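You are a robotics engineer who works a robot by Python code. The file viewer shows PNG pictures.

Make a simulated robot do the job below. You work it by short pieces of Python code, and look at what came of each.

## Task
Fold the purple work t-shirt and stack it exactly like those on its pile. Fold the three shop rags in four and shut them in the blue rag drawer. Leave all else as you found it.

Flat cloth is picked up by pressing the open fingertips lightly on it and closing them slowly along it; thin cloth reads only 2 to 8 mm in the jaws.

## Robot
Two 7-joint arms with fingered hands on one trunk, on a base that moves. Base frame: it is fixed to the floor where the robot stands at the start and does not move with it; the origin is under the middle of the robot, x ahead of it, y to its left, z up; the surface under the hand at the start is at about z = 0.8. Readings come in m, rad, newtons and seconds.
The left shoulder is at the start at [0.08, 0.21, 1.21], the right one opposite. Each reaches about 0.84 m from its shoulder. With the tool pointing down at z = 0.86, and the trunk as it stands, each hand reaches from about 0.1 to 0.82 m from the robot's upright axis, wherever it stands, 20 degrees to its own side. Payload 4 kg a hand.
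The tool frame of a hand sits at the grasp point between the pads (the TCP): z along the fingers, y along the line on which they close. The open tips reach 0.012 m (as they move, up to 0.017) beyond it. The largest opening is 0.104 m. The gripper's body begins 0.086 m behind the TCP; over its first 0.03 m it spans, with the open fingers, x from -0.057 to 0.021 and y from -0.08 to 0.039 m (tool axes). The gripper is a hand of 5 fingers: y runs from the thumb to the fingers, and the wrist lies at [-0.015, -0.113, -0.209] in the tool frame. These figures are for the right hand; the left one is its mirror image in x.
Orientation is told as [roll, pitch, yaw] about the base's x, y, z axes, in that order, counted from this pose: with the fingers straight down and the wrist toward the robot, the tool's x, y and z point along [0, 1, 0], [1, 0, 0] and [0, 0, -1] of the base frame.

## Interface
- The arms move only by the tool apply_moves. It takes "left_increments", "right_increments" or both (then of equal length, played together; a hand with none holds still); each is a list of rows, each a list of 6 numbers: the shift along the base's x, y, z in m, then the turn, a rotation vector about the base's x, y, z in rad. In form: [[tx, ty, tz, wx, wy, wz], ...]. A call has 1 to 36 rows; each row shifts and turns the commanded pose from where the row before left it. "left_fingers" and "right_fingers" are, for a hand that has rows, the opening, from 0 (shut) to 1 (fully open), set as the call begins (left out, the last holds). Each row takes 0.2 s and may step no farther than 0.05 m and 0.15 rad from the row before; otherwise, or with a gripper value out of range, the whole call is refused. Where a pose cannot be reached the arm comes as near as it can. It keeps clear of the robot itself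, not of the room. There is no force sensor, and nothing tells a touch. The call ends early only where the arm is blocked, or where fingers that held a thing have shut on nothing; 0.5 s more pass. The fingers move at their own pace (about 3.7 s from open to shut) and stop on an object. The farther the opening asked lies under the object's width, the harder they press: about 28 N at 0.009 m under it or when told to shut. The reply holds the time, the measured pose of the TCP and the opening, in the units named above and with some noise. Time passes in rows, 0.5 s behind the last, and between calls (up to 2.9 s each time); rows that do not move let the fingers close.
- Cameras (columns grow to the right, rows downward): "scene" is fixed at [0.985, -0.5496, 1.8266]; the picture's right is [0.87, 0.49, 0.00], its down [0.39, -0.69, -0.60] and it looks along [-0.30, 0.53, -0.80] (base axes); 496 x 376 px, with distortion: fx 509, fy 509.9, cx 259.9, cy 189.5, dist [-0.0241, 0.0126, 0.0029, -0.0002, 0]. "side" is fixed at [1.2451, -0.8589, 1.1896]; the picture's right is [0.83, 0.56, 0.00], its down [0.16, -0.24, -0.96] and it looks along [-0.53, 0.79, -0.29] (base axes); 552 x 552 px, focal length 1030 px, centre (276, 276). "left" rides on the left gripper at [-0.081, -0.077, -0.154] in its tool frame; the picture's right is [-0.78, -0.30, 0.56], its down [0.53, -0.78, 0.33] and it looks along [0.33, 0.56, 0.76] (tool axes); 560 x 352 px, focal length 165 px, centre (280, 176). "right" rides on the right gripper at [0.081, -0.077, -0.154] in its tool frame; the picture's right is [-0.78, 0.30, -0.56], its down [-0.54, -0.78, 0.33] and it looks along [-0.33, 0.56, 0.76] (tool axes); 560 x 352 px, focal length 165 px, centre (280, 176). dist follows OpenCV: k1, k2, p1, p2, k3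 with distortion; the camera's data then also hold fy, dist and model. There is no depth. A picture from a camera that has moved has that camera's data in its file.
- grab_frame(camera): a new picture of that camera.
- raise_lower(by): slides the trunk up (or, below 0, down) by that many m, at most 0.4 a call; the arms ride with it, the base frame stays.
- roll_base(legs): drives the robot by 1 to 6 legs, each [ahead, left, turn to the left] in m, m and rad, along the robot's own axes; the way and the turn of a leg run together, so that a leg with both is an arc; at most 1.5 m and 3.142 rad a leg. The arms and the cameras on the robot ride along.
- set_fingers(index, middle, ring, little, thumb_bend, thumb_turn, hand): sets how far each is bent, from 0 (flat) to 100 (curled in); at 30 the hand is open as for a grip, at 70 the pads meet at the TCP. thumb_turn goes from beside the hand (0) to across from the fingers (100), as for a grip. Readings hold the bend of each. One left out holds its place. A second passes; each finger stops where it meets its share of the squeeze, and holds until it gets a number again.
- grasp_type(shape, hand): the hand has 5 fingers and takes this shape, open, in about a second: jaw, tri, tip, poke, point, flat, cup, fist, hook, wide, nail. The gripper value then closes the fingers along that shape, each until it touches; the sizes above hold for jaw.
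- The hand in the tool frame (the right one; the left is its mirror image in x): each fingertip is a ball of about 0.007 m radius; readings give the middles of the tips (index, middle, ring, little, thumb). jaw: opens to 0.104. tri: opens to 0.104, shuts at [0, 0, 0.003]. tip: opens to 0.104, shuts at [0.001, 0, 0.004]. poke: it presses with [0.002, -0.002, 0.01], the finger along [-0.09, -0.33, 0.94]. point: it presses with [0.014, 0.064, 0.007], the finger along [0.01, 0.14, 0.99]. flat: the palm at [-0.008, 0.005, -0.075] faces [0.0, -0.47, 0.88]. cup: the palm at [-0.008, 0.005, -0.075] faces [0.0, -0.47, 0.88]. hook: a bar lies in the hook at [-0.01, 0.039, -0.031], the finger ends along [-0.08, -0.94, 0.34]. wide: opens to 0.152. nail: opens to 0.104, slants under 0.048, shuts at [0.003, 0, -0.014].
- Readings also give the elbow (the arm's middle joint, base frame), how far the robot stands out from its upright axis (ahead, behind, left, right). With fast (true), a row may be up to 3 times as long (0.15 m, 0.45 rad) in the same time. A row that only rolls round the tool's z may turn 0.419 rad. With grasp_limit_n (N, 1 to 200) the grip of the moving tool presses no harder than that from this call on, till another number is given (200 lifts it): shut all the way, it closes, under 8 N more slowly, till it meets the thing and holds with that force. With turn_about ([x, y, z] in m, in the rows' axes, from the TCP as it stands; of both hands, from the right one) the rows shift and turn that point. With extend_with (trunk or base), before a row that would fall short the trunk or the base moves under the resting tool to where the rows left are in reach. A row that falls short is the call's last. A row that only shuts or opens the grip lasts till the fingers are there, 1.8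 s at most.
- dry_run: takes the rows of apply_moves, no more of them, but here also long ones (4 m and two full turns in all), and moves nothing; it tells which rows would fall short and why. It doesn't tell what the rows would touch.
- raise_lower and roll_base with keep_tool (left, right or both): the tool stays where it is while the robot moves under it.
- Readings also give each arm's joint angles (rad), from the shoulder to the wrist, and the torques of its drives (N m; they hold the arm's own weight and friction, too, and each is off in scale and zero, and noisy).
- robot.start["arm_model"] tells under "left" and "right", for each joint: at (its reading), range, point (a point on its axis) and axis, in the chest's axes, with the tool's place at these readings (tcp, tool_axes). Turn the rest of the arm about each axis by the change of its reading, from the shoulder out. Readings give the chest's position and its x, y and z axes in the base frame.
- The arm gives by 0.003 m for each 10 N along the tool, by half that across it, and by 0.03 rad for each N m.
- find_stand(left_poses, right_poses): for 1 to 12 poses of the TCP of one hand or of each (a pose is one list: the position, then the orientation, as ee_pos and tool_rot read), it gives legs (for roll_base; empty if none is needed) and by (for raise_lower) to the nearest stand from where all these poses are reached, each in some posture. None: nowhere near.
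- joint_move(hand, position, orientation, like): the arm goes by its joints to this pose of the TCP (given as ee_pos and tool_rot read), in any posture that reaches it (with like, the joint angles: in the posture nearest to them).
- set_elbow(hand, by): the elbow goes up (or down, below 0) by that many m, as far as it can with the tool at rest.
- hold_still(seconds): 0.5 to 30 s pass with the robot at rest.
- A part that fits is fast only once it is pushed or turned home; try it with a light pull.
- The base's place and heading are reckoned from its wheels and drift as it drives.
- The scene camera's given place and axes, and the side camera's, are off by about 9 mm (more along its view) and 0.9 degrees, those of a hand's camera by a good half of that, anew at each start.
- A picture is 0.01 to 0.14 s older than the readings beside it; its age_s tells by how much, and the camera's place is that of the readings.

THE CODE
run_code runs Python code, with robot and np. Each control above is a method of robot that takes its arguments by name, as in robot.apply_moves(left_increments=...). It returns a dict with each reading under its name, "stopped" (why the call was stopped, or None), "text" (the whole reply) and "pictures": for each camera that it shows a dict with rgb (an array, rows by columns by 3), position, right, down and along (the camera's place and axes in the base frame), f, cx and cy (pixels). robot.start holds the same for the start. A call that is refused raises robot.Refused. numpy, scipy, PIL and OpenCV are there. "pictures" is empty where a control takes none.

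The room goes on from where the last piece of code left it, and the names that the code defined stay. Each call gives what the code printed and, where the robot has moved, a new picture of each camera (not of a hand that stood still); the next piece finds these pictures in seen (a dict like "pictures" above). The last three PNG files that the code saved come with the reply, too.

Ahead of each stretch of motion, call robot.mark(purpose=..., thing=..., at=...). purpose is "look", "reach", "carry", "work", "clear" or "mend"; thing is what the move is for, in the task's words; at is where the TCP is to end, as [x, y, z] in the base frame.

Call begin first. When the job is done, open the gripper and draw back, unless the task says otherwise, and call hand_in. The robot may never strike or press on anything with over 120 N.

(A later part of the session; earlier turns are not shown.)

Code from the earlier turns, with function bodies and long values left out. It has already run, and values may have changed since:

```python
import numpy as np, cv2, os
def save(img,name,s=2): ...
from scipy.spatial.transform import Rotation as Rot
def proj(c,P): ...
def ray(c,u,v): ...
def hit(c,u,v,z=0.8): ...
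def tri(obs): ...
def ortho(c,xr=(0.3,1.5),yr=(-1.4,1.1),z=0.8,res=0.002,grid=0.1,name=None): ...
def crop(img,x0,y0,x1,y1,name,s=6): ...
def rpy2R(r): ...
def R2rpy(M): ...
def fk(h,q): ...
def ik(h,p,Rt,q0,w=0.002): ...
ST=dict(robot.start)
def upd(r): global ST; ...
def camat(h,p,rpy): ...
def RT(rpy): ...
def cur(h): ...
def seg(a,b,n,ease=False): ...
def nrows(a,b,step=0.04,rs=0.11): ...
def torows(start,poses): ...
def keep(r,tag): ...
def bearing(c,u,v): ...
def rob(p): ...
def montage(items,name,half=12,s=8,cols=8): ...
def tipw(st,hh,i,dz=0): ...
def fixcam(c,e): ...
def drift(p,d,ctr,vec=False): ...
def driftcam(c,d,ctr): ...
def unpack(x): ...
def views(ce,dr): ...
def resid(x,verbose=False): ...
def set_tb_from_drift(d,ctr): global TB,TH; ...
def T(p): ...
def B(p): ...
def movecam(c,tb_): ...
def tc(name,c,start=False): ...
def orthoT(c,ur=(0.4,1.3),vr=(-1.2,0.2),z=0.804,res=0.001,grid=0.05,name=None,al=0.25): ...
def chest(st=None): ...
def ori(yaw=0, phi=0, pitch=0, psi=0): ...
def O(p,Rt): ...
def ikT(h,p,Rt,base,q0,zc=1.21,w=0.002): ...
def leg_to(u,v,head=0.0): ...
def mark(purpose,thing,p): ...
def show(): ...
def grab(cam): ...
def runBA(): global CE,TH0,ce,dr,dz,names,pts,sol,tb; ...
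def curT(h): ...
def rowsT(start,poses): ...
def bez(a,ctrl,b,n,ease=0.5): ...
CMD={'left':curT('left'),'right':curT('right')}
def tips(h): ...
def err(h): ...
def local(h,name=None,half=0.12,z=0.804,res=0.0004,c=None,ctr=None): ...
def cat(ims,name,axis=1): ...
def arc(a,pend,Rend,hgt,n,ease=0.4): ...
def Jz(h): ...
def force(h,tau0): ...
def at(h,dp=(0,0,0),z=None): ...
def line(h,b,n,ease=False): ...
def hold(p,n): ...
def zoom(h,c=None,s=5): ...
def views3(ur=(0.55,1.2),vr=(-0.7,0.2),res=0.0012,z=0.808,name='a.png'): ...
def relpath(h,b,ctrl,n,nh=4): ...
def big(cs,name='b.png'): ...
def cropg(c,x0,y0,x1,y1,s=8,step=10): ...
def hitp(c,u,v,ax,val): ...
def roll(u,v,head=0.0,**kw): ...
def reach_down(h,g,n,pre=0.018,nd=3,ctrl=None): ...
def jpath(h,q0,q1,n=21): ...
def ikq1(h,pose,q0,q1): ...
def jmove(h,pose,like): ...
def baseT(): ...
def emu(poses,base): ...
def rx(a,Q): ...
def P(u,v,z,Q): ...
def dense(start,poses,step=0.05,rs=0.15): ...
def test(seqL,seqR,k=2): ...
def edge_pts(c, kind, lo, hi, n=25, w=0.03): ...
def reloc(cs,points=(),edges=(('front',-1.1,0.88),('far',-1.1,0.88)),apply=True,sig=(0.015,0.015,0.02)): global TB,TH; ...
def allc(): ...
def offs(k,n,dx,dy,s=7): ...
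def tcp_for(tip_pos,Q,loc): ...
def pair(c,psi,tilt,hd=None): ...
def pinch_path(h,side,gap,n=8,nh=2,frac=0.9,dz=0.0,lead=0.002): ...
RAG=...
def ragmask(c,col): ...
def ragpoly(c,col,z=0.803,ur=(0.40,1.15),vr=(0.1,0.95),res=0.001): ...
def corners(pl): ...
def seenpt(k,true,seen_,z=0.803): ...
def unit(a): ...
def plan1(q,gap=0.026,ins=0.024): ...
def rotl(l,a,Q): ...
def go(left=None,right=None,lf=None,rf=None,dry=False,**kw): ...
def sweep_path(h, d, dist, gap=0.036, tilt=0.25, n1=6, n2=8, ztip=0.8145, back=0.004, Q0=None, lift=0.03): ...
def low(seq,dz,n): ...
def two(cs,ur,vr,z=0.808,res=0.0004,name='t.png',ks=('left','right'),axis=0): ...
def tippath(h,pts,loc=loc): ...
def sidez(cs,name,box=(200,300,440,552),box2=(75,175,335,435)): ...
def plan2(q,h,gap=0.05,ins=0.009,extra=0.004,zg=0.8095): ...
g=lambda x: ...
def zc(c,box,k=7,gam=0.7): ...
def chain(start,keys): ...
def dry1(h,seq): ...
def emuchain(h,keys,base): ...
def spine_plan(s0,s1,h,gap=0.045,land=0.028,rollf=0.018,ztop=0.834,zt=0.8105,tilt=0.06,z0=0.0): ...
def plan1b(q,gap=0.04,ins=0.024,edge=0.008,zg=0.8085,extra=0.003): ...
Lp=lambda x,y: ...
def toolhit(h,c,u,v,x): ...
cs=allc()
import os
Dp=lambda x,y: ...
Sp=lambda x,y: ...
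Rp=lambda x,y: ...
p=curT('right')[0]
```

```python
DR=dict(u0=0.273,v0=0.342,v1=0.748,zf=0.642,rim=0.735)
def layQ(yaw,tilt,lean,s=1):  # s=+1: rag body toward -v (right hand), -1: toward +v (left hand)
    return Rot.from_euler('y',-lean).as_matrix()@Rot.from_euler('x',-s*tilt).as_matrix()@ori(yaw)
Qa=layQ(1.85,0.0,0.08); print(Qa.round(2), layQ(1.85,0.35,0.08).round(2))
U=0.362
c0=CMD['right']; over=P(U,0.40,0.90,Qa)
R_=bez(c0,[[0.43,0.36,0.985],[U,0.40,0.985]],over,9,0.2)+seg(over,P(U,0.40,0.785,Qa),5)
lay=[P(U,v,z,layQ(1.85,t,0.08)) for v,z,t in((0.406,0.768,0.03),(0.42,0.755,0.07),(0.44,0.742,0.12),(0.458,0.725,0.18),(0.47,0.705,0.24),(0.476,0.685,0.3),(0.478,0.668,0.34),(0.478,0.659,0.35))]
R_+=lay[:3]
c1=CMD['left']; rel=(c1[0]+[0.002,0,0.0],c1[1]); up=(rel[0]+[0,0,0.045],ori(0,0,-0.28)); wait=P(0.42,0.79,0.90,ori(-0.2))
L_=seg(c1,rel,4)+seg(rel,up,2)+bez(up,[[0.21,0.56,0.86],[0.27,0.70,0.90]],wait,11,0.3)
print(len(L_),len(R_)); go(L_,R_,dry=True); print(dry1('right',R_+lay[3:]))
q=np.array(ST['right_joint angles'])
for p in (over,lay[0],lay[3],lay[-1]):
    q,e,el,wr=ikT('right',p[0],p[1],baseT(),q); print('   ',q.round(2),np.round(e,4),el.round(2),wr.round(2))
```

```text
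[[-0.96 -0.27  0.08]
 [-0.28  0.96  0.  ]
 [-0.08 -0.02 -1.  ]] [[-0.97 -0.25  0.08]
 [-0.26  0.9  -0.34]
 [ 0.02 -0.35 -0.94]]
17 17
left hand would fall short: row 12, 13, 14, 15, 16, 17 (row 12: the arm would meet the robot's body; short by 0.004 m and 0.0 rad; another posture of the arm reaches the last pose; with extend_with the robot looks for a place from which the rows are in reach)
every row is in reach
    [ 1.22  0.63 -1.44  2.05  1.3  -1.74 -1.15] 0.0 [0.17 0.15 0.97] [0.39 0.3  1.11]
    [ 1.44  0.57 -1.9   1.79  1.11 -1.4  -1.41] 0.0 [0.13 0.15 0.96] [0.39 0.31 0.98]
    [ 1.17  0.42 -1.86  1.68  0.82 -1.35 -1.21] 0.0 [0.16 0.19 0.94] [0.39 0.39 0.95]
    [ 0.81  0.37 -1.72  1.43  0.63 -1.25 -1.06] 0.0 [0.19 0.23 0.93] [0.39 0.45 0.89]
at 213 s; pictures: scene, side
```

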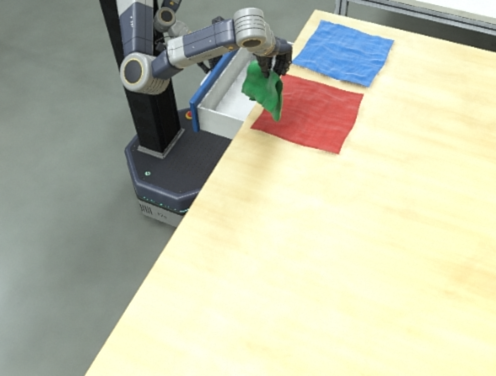

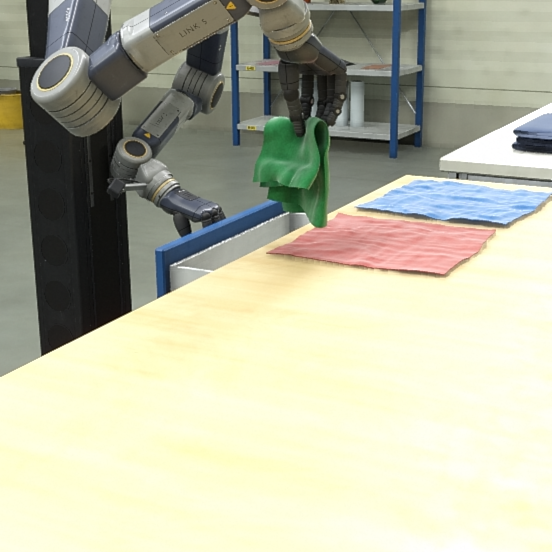

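```python
wait=P(0.44,0.76,0.885,ori(-0.2))
for ctrl in ([[0.205,0.55,0.815],[0.33,0.58,0.81],[0.38,0.70,0.87]],):
    L_=seg(c1,rel,4)+seg(rel,up,2)+bez(up,[[0.205,0.546,0.84],[0.24,0.56,0.81],[0.36,0.62,0.83]],wait,11,0.2)
    print([p.round(3).tolist() for p,_ in L_[5:]])
    print(dry1('left',L_))
    pp,f,l=plan1b(RAG['blue']); print(dry1('left',L_+seg(wait,pp['left']['g'],8)))
t=robot.dry_run(left_increments=rowsT(CMD['left'],L_)); print(t.keys()); print(t['text'])
```

```text
[[0.206, 0.545, 0.73], [0.207, 0.546, 0.76], [0.216, 0.55, 0.792], [0.241, 0.564, 0.813], [0.272, 0.583, 0.822], [0.303, 0.606, 0.83], [0.333, 0.63, 0.837], [0.36, 0.656, 0.846], [0.385, 0.683, 0.855], [0.407, 0.709, 0.865], [0.425, 0.736, 0.875], [0.44, 0.76, 0.885]]
every row is in reach
every row is in reach
dict_keys(['stopped', 'text', 'every row is in reach', 'left fingertips at the last pose, as now bent (base frame)', 'pictures'])
every row is in reach
left fingertips at the last pose, as now bent (base frame): [[0.367, 0.787, 0.88], [0.365, 0.807, 0.881], [0.371, 0.822, 0.884], [0.379, 0.837, 0.897], [0.358, 0.796, 0.882]]
at 213 s; pictures: scene, side
```

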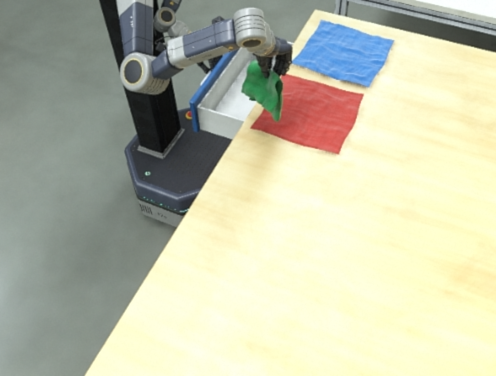

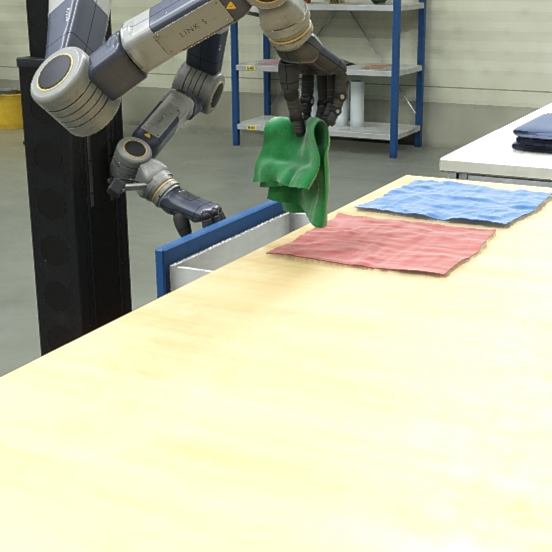

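```python
go(L_,R_,dry=True)
mark('carry','folded green shop rag, into the blue rag drawer',lay[-1][0])
go(L_,R_,lf=0.027/0.104); show()
cs=allc(); big(cs,'c2_043.png')
```

```text
every row is in reach
t 217.9 stopped None base [0.055 0.532] -0.014 chest z 1.2089
left [0.4412 0.7602 0.8838] rot [-0.002  0.002 -0.202] gap 0.0273 elb [0.1  0.75 0.91] 
   q [-0.621, -0.077, 0.881, 2.208, 0.312, -1.553, -0.335] tau [0.34, 1.02, 0.67, 6.0, 0.41, 1.02, -0.03]
right [0.3635 0.4399 0.7423] rot [-0.042  0.134  1.842] gap 0.0 elb [0.15 0.19 0.94] 
   q [1.295, 0.445, -1.859, 1.731, 0.904, -1.407, -1.307] tau [-0.14, 1.5, 2.41, 4.98, 0.48, 0.26, 0.1]
at 218 s; pictures: scene, right, left, side, c2_043.png
```

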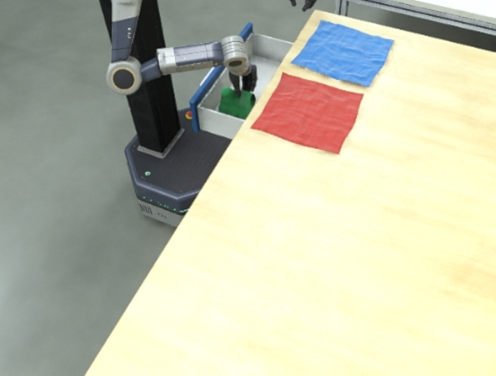

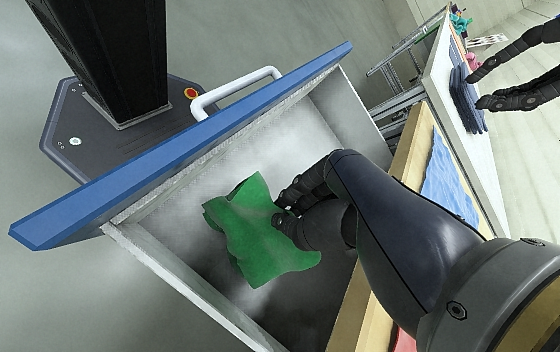

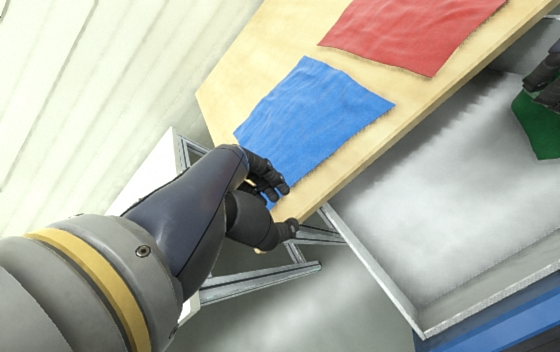

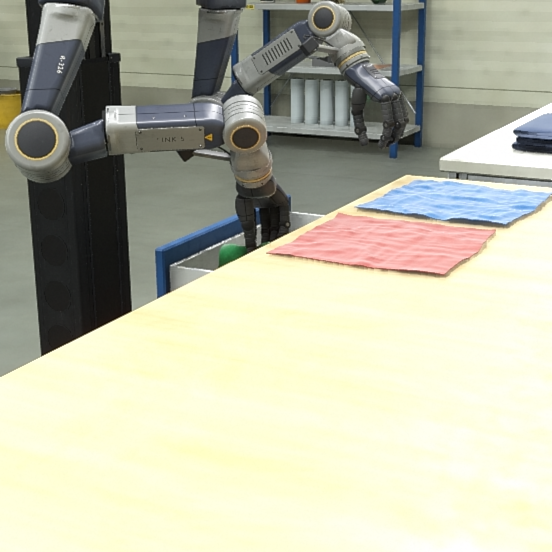

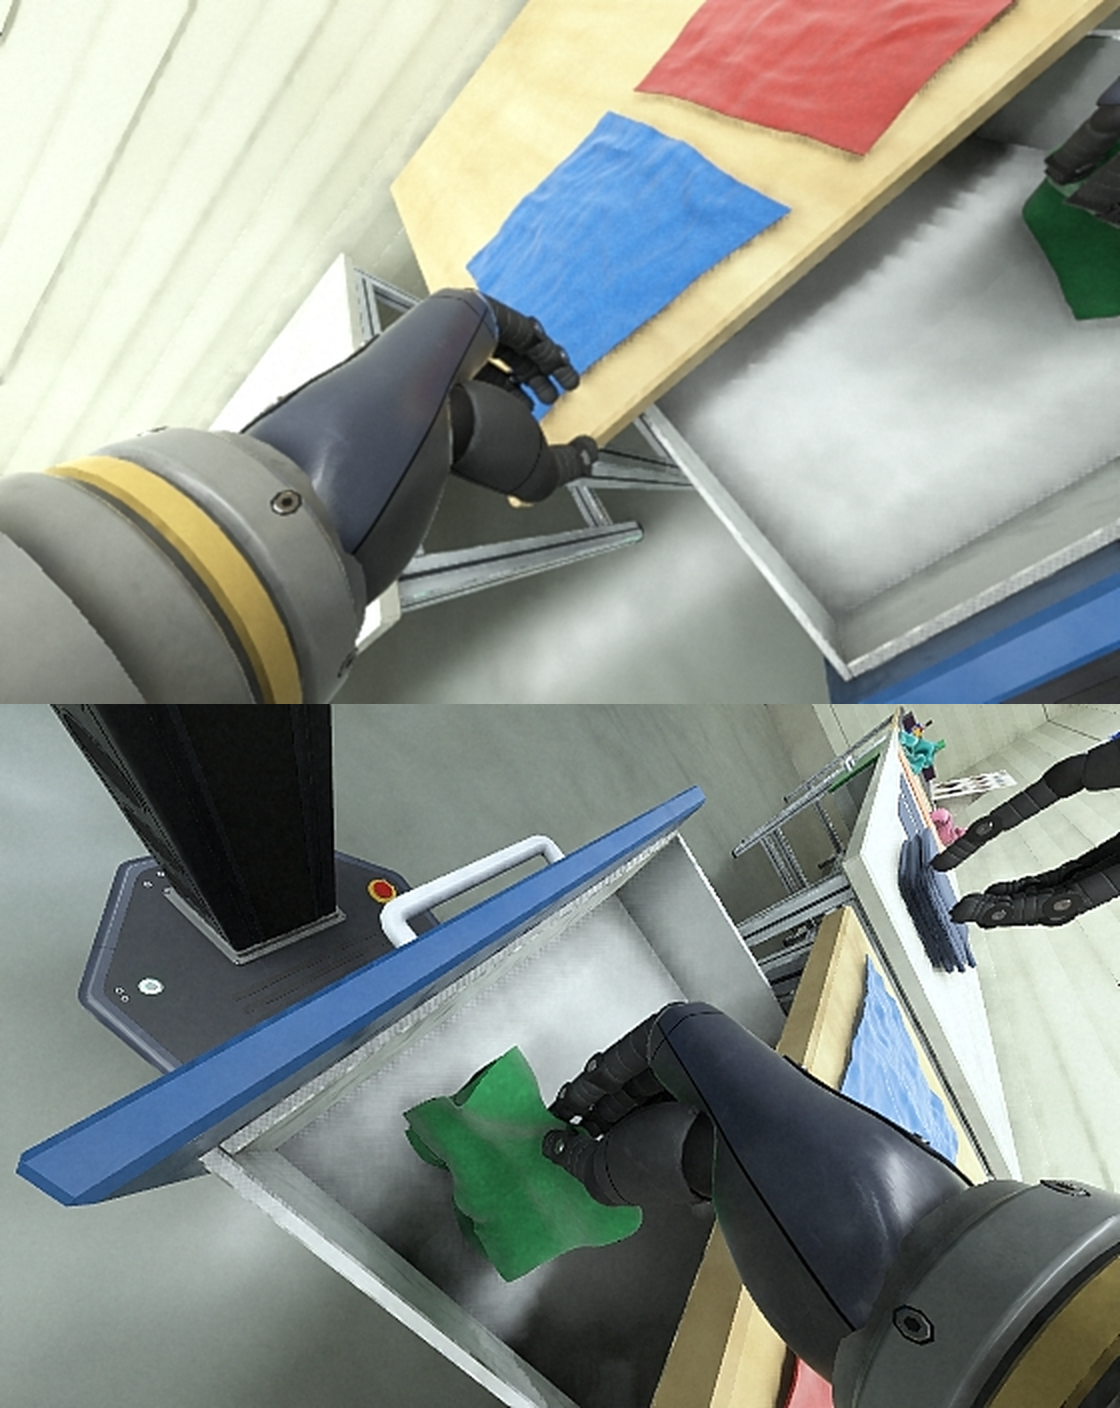

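```python
cat([zc(cs['left'],(40,190,470,560),5,0.5),zc(cs['right'],(160,310,170,330),5,0.6),zc(cs['scene'],(70,130,205,265),12,0.7)],'c2_044.png')
print(tri([(cs['left'],843/2,610/2),(cs['right'],620/2,(895-704)/2)]))
print(tri([(cs['left'],847/2,676/2),(cs['right'],678/2,(836-704)/2)]))
for z in (0.64,0.645): print(hit(cs['right'],276/2,(1150-704)/2,z).round(3),hit(cs['right'],620/2,(895-704)/2,z).round(3),hit(cs['left'],843/2,610/2,z).round(3),hit(cs['left'],1040/2,152/2,z).round(3))
```

```text
(array([0.28077999, 0.73664378, 0.65547684]), [array([-0.5, -0.7]), array([-0.1, -0.4])])
(array([0.27344426, 0.75217095, 0.73532088]), [array([-1.4, -2.1]), array([-0.2, -1. ])])
[0.273 0.344 0.64 ] [0.281 0.76  0.64 ] [0.277 0.738 0.64 ] [0.455 0.343 0.64 ]
[0.274 0.344 0.645] [0.281 0.752 0.645] [0.278 0.738 0.645] [0.453 0.347 0.645]
at 218 s; pictures: c2_044.png
```

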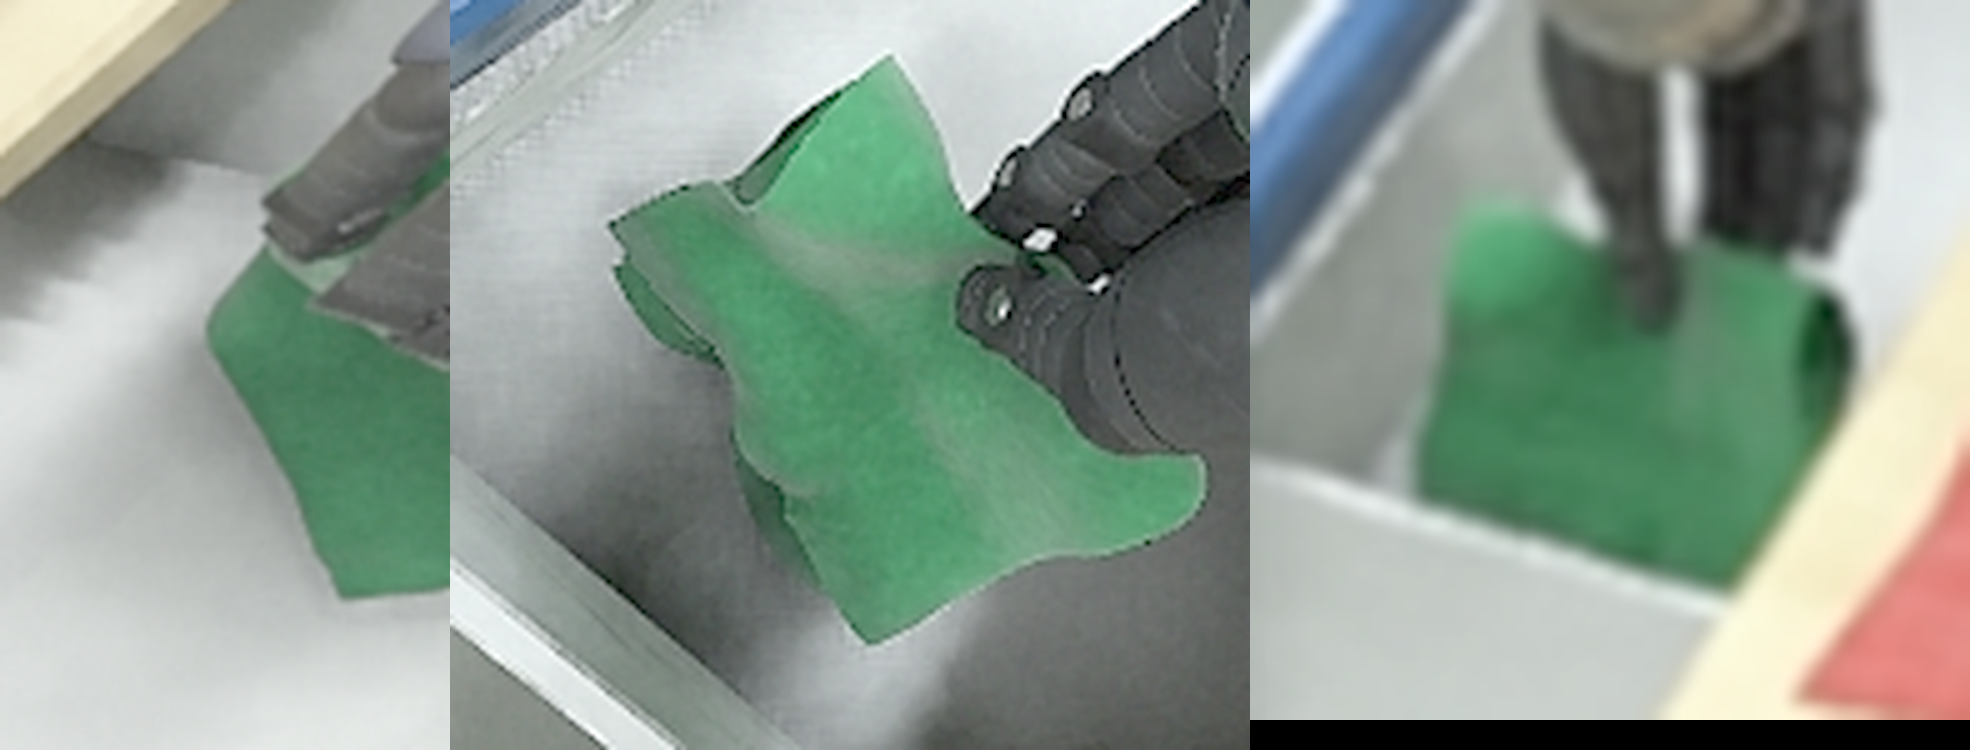

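```python
for x,y in((340,598),(290,475),(210,340),(450,592),(265,250)):
    print((x,y),[hit(cs['left'],470+x/5,40+y/5,z).round(3) for z in(0.645,0.66,0.68)])
for x,y in((612,222),(615,265),(660,335),(715,360),(735,440),(770,545),(815,590),(870,642)):
    print((x,y),[hit(cs['right'],170+(x-450)/5,160+y/5,z).round(3) for z in(0.645,0.66,0.68)])
print(cs['left']['position'],cs['right']['position'])
```

```text
(340, 598) [array([0.345, 0.464, 0.645]), array([0.346, 0.473, 0.66 ]), array([0.346, 0.485, 0.68 ])]
(290, 475) [array([0.377, 0.436, 0.645]), array([0.376, 0.446, 0.66 ]), array([0.375, 0.459, 0.68 ])]
(210, 340) [array([0.421, 0.403, 0.645]), array([0.419, 0.414, 0.66 ]), array([0.415, 0.429, 0.68 ])]
(450, 592) [array([0.333, 0.451, 0.645]), array([0.333, 0.46 , 0.66 ]), array([0.334, 0.473, 0.68 ])]
(265, 250) [array([0.433, 0.369, 0.645]), array([0.43 , 0.382, 0.66 ]), array([0.426, 0.398, 0.68 ])]
(612, 222) [array([0.306, 0.405, 0.645]), array([0.305, 0.403, 0.66 ]), array([0.304, 0.4  , 0.68 ])]
(615, 265) [array([0.315, 0.398, 0.645]), array([0.314, 0.396, 0.66 ]), array([0.312, 0.394, 0.68 ])]
(660, 335) [array([0.337, 0.393, 0.645]), array([0.335, 0.392, 0.66 ]), array([0.331, 0.39 , 0.68 ])]
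(715, 360) [array([0.354, 0.398, 0.645]), array([0.35 , 0.396, 0.66 ]), array([0.345, 0.394, 0.68 ])]
(735, 440) [array([0.374, 0.387, 0.645]), array([0.369, 0.386, 0.66 ]), array([0.362, 0.384, 0.68 ])]
(770, 545) [array([0.402, 0.374, 0.645]), array([0.395, 0.373, 0.66 ]), array([0.386, 0.373, 0.68 ])]
(815, 590) [array([0.421, 0.373, 0.645]), array([0.413, 0.373, 0.66 ]), array([0.403, 0.372, 0.68 ])]
(870, 642) [array([0.445, 0.372, 0.645]), array([0.436, 0.372, 0.66 ]), array([0.424, 0.372, 0.68 ])]
[0.35407488 0.69833582 1.04063521] [0.29205023 0.36904736 0.89542106]
at 218 s; pictures: none, as the robot has not moved
```

```python
fix=[P(U,v,z,layQ(1.85,t,0.08)) for v,z,t in((0.434,0.757,0.17),(0.424,0.773,0.24),(0.416,0.784,0.31),(0.418,0.784,0.35),(0.432,0.776,0.35),(0.45,0.768,0.35),(0.468,0.758,0.35),(0.482,0.744,0.35),(0.489,0.728,0.35))]
print(dry1('right',fix))
mark('mend','green shop rag: let the splayed corner trail',fix[-1][0])
go(None,fix); show()
cs=allc(); cat([zc(cs['left'],(40,210,450,560),5,0.5),zc(cs['right'],(150,320,150,330),5,0.6),zc(cs['scene'],(60,130,205,265),12,0.7)],'c2_045.png')
```

```text
every row is in reach
t 220.2 stopped None base [0.055 0.532] -0.014 chest z 1.2089
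left [0.4412 0.7605 0.8838] rot [-0.002  0.002 -0.202] gap 0.0273 elb [0.1  0.75 0.91] 
   q [-0.621, -0.079, 0.881, 2.21, 0.314, -1.553, -0.335] tau [0.05, 1.14, 0.5, 5.69, 0.43, 0.99, -0.02]
right [0.3634 0.4892 0.7282] rot [0.018 0.358 1.842] gap 0.0 elb [0.21 0.23 0.93] 
   q [0.728, 0.412, -1.607, 1.628, 0.654, -1.454, -0.958] tau [0.34, 2.3, 2.21, 4.67, 0.22, 0.37, 0.05]
at 220 s; pictures: scene, right, side
```

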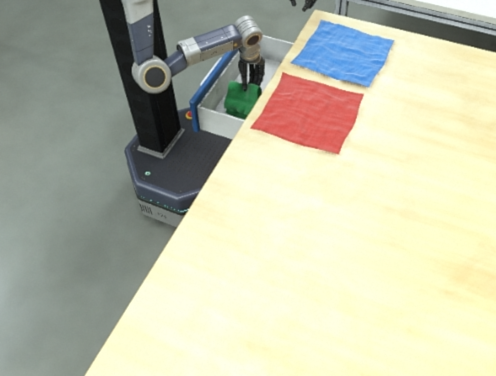

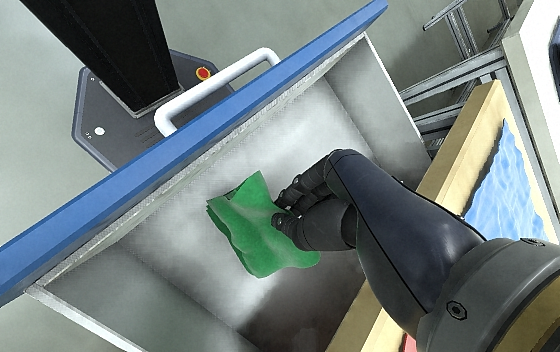

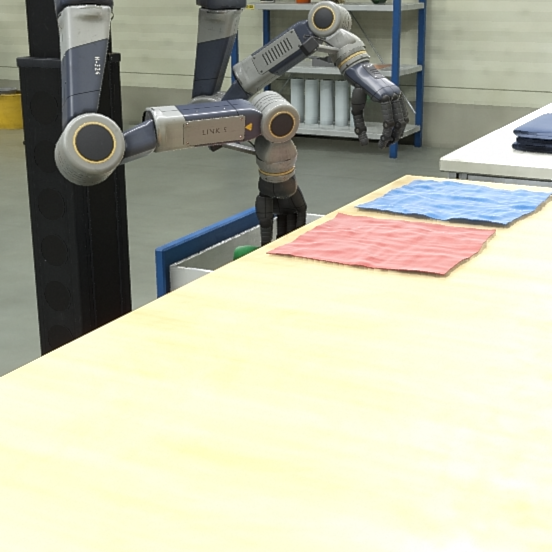

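View /workdir/runs/start0/c2_045.png

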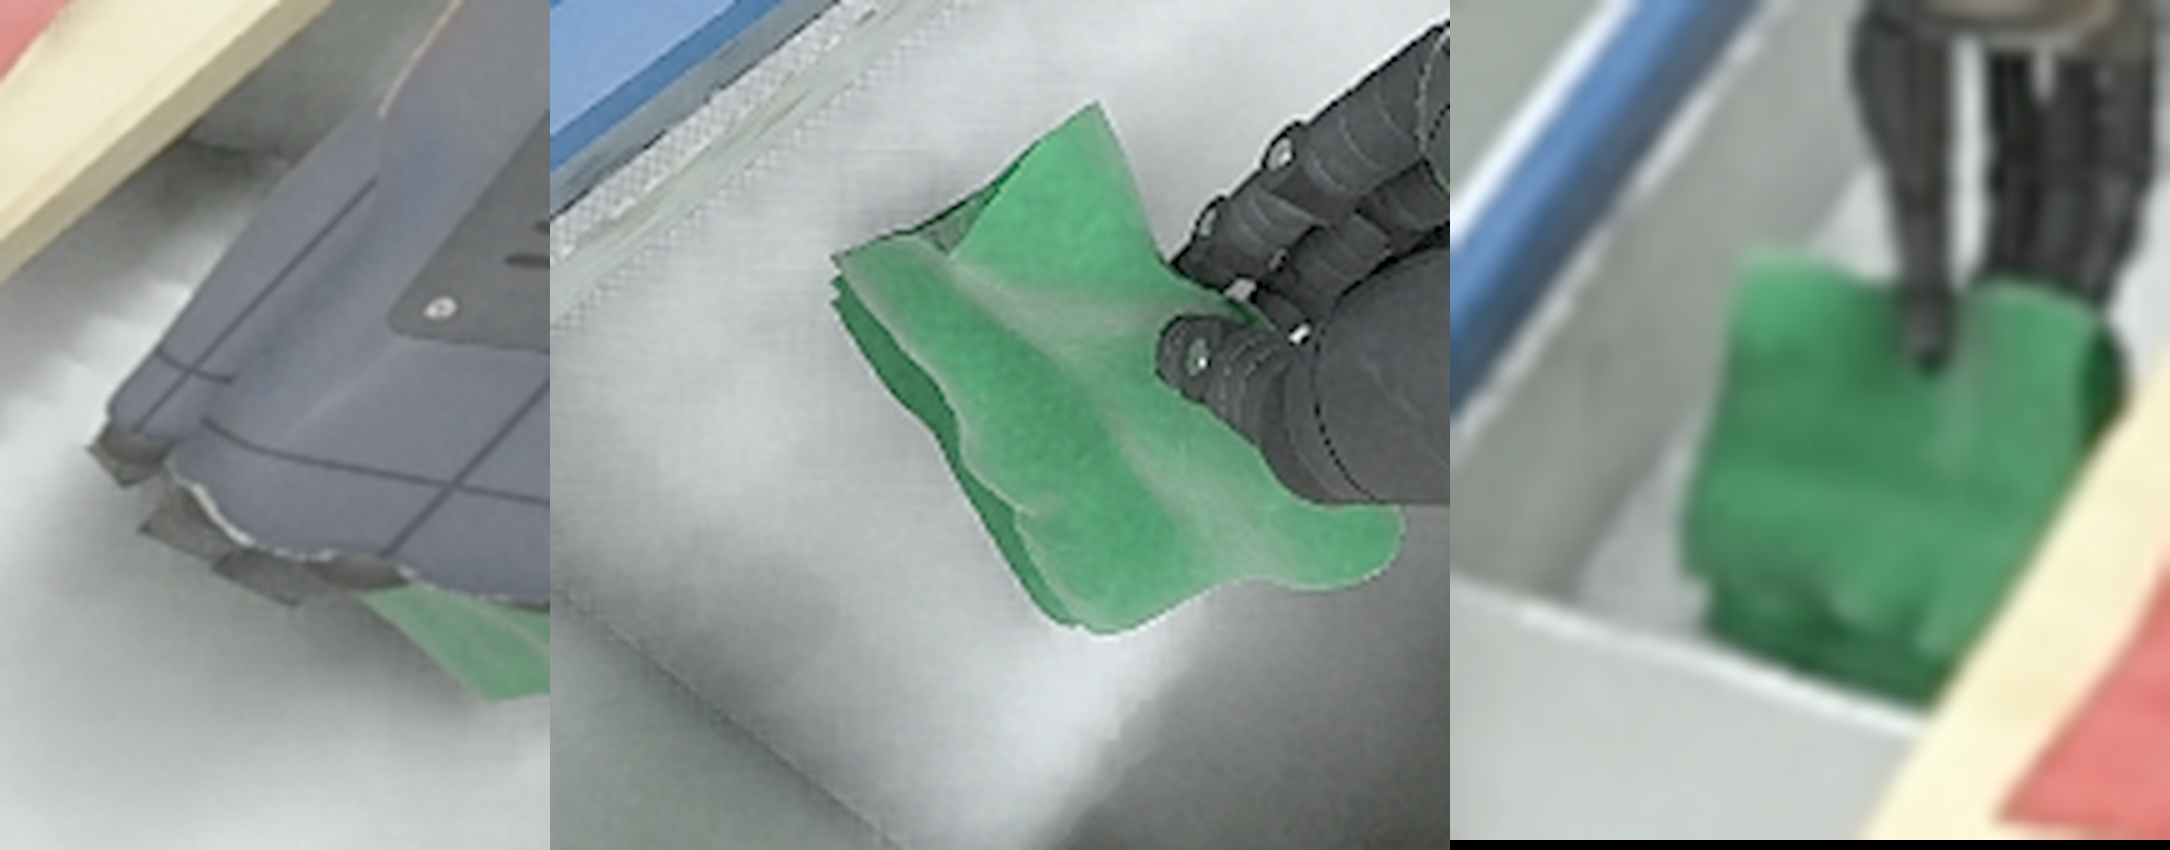

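```python
for x,y in((832,258),(831,282),(833,305),(940,440),(1060,622),(1110,633),(600,620),(880,825)):
    print((x,y),[hit(cs['right'],150+(x-550)/5,150+y/5,z).round(3) for z in(0.643,0.65,0.66,0.68)])
for x,y in((1705,630),(1900,700)): print([hit(cs['scene'],205+(x-1450)/12,60+y/12,z).round(3) for z in(0.643,0.65,0.66,0.68)])
```

```text
(832, 258) [array([0.306, 0.44 , 0.643]), array([0.306, 0.44 , 0.65 ]), array([0.305, 0.441, 0.66 ]), array([0.304, 0.442, 0.68 ])]
(831, 282) [array([0.311, 0.435, 0.643]), array([0.31 , 0.436, 0.65 ]), array([0.309, 0.436, 0.66 ]), array([0.308, 0.438, 0.68 ])]
(833, 305) [array([0.316, 0.431, 0.643]), array([0.315, 0.432, 0.65 ]), array([0.314, 0.433, 0.66 ]), array([0.312, 0.435, 0.68 ])]
(940, 440) [array([0.365, 0.425, 0.643]), array([0.363, 0.425, 0.65 ]), array([0.36 , 0.427, 0.66 ]), array([0.354, 0.429, 0.68 ])]
(1060, 622) [array([0.431, 0.41 , 0.643]), array([0.427, 0.412, 0.65 ]), array([0.421, 0.413, 0.66 ]), array([0.41 , 0.417, 0.68 ])]
(1110, 633) [array([0.446, 0.417, 0.643]), array([0.442, 0.418, 0.65 ]), array([0.436, 0.42 , 0.66 ]), array([0.423, 0.423, 0.68 ])]
(600, 620) [array([0.334, 0.344, 0.643]), array([0.333, 0.347, 0.65 ]), array([0.331, 0.352, 0.66 ]), array([0.328, 0.361, 0.68 ])]
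(880, 825) [array([0.428, 0.345, 0.643]), array([0.424, 0.348, 0.65 ]), array([0.419, 0.352, 0.66 ]), array([0.408, 0.361, 0.68 ])]
[array([0.311, 0.433, 0.643]), array([0.315, 0.426, 0.65 ]), array([0.32 , 0.417, 0.66 ]), array([0.33 , 0.399, 0.68 ])]
[array([0.373, 0.429, 0.643]), array([0.376, 0.422, 0.65 ]), array([0.381, 0.413, 0.66 ]), array([0.39 , 0.395, 0.68 ])]
at 220 s; pictures: none, as the robot has not moved
```

```python
lay2=[P(U,v,z,layQ(y,t,0.08)) for v,z,t,y in((0.503,0.714,0.36,1.86),(0.516,0.698,0.38,1.875),(0.525,0.682,0.40,1.89),(0.525,0.669,0.42,1.905),(0.515,0.663,0.43,1.92),(0.50,0.662,0.43,1.92),(0.486,0.662,0.43,1.92),(0.478,0.662,0.43,1.92))]
print(dry1('right',lay2))
mark('carry','folded green shop rag, onto the floor of the drawer',lay2[-1][0])
go(None,lay2); show(); print(err('right'),tips('right').round(4))
cs=allc(); cat([zc(cs['right'],(150,352,120,350),4,0.6),orthoT(cs['right'],(0.26,0.47),(0.32,0.56),z=0.65,res=0.0003,grid=0.02)],'c2_046.png')
```

```text
every row is in reach
t 222.6 stopped None base [0.055 0.532] -0.014 chest z 1.2089
left [0.4412 0.7605 0.8838] rot [-0.002  0.002 -0.202] gap 0.0273 elb [0.1  0.75 0.91] 
   q [-0.621, -0.077, 0.881, 2.208, 0.314, -1.553, -0.335] tau [-0.09, 1.25, 0.78, 5.88, 0.43, 1.01, -0.01]
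right [0.3627 0.4784 0.6625] rot [0.075 0.429 1.917] gap 0.0 elb [0.21 0.24 0.93] 
   q [0.618, 0.394, -1.581, 1.389, 0.623, -1.344, -1.045] tau [-0.31, 3.11, 2.39, 4.69, 0.21, 0.07, 0.11]
(array([0.7, 0.4, 0.5]), array([ 0.002,  0.002, -0.002])) [[0.3553 0.4796 0.6557]
 [0.3747 0.4822 0.6553]
 [0.389  0.4869 0.6604]
 [0.4013 0.4973 0.6698]
 [0.3641 0.4712 0.6626]]
at 223 s; pictures: scene, right, side, c2_046.png
```

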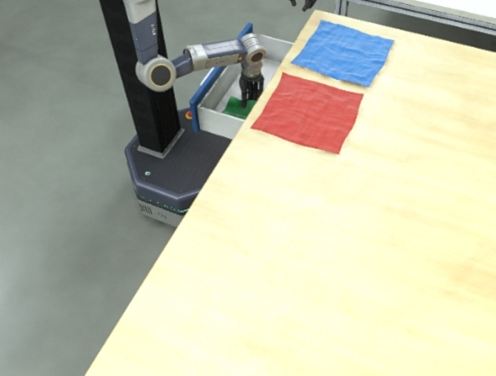

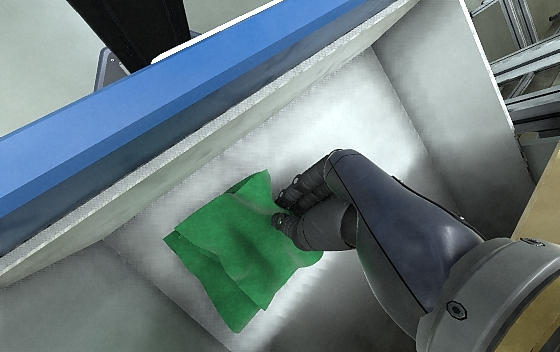

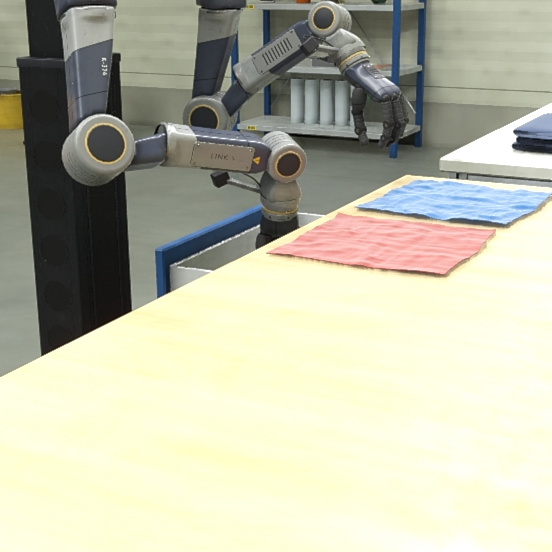

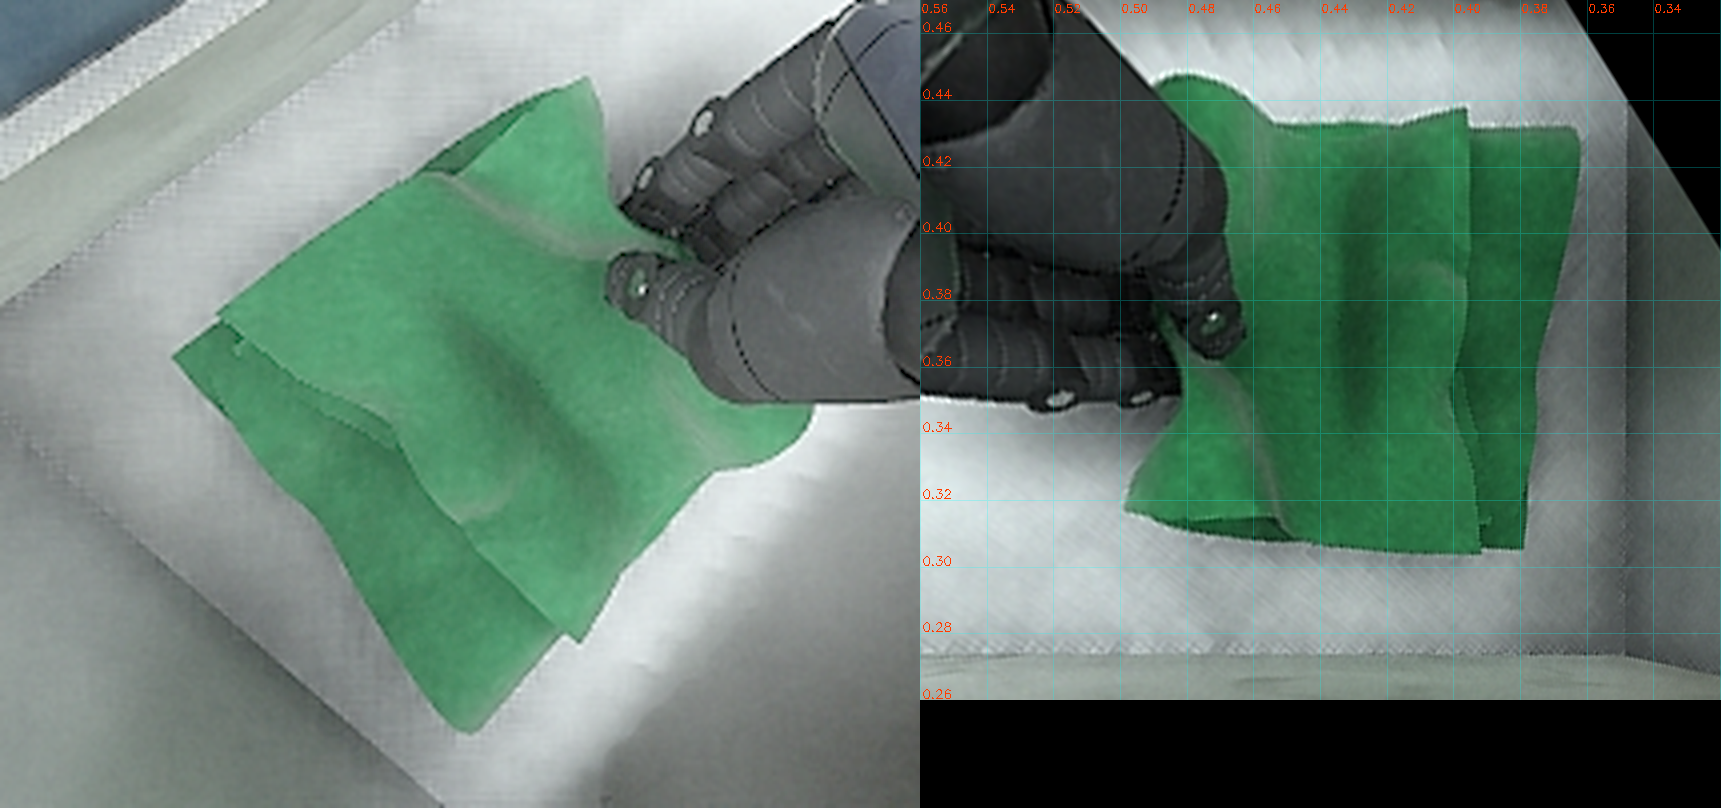

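```python
go(None,line('right',at('right',(0,-0.022,0)),3,True))
c0=CMD['right']
mark('clear','folded green shop rag: let go',c0[0]+[0,0.012,0.008])
go(None,seg(c0,(c0[0]+[0,0.012,0.008],c0[1]),6),rf=0.036/0.104); show(); print(err('right'),tips('right').round(4))
cs=allc(); cat([zc(cs['right'],(150,352,120,350),4,0.6),orthoT(cs['right'],(0.26,0.47),(0.32,0.56),z=0.65,res=0.0003,grid=0.02)],'c2_047.png')
```

```text
t 225.6 stopped None base [0.055 0.532] -0.014 chest z 1.2089
left [0.4412 0.7605 0.8838] rot [-0.002  0.002 -0.202] gap 0.0273 elb [0.1  0.75 0.91] 
   q [-0.621, -0.077, 0.881, 2.21, 0.314, -1.553, -0.335] tau [-0.18, 0.99, 0.8, 5.99, 0.43, 1.0, -0.03]
right [0.3633 0.4684 0.6696] rot [0.077 0.431 1.917] gap 0.0356 elb [0.21 0.23 0.93] 
   q [0.686, 0.393, -1.611, 1.428, 0.618, -1.375, -1.063] tau [0.25, 2.57, 2.17, 4.78, 0.25, 0.2, 0.07]
(array([ 1.3,  0.4, -0.4]), array([-0.001,  0.003, -0.003])) [[0.3501 0.486  0.6553]
 [0.366  0.4917 0.6548]
 [0.3813 0.4996 0.6562]
 [0.3952 0.5106 0.6654]
 [0.3714 0.4452 0.6783]]
at 226 s; pictures: scene, right, side, c2_047.png
```

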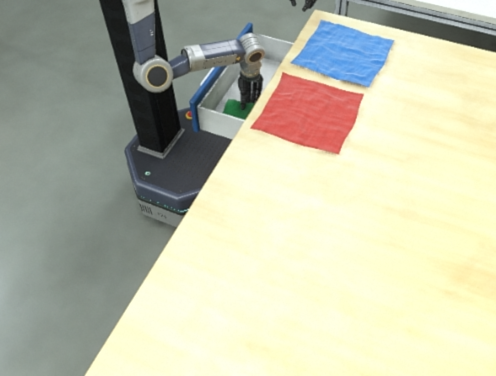

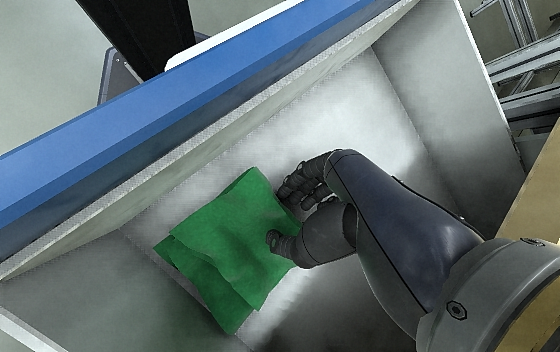

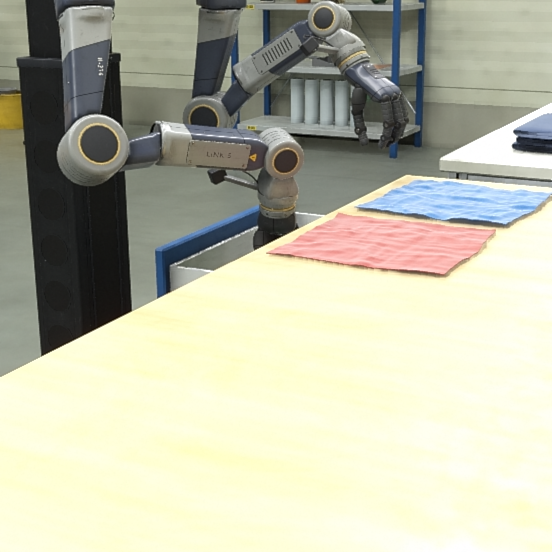

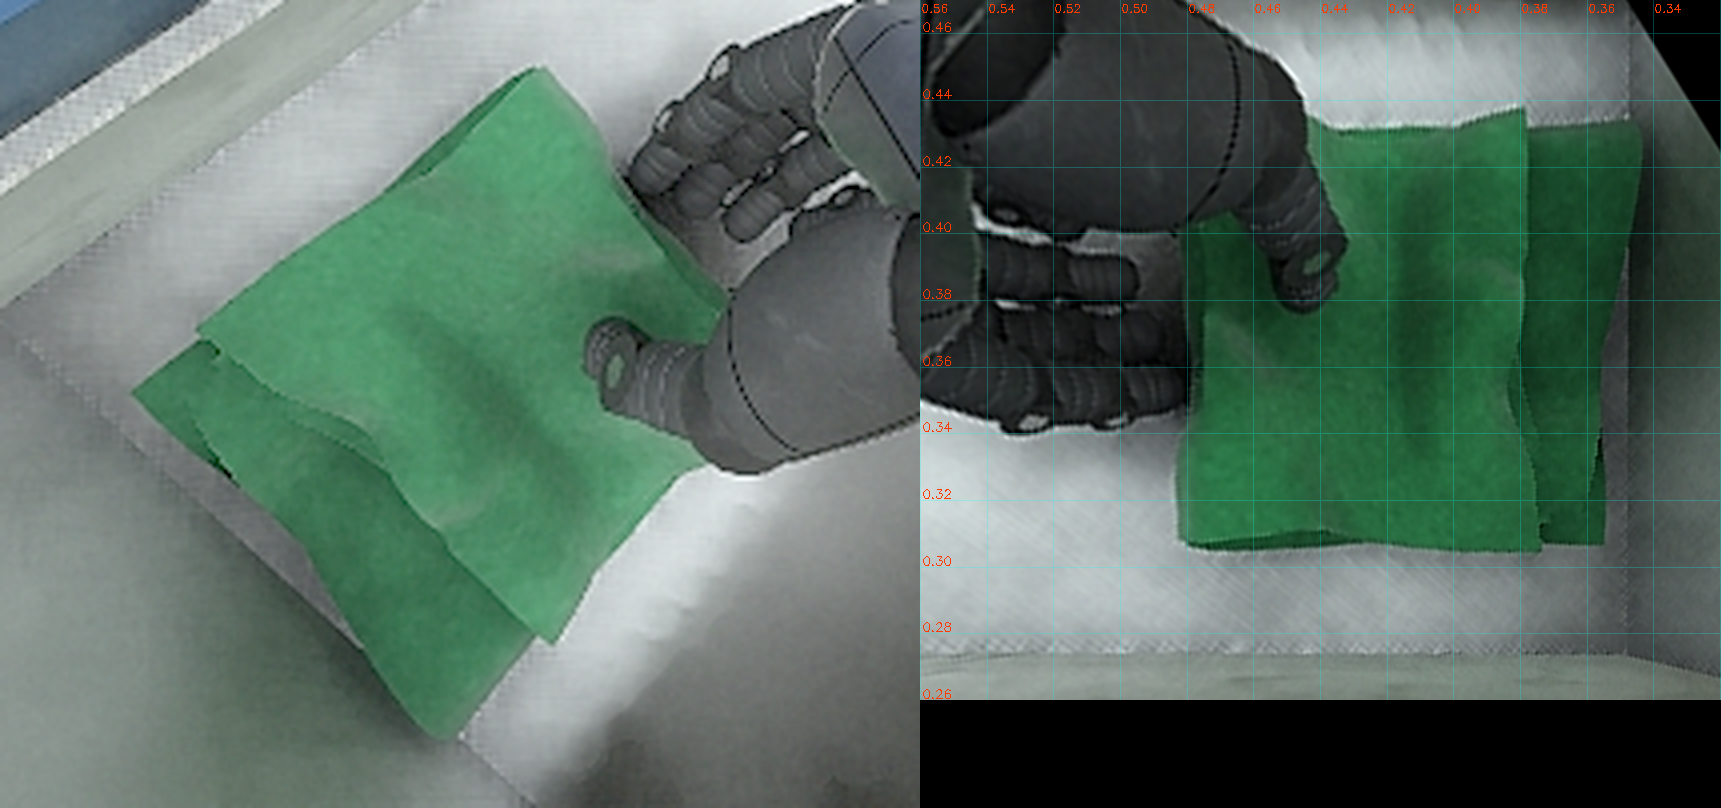

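```python
li=np.array([0.006,0.025,0.004])
keys=[((0.356,0.488,0.656),1.80),((0.364,0.487,0.656),1.68),((0.368,0.481,0.656),1.60),((0.368,0.476,0.6565),1.58),((0.368,0.473,0.657),1.58)]
R_=[(np.array(p)-layQ(y,0.43,0.04)@li,layQ(y,0.43,0.04)) for p,y in keys]
mark('work','green shop rag: square it against the drawer wall',R_[-1][0])
go(None,R_); print(err('right'),tips('right').round(4))
cs=allc(); cat([zc(cs['right'],(150,352,120,350),4,0.6),orthoT(cs['right'],(0.26,0.47),(0.32,0.56),z=0.65,res=0.0003,grid=0.02)],'c2_048.png')
```

```text
(array([0.6, 0. , 0.1]), array([ 0.002, -0.002, -0.003])) [[0.3686 0.4729 0.6565]
 [0.3855 0.4735 0.6579]
 [0.4022 0.4763 0.6611]
 [0.4177 0.4825 0.672 ]
 [0.374  0.4275 0.6801]]
at 227 s; pictures: scene, right, side, c2_048.png
```

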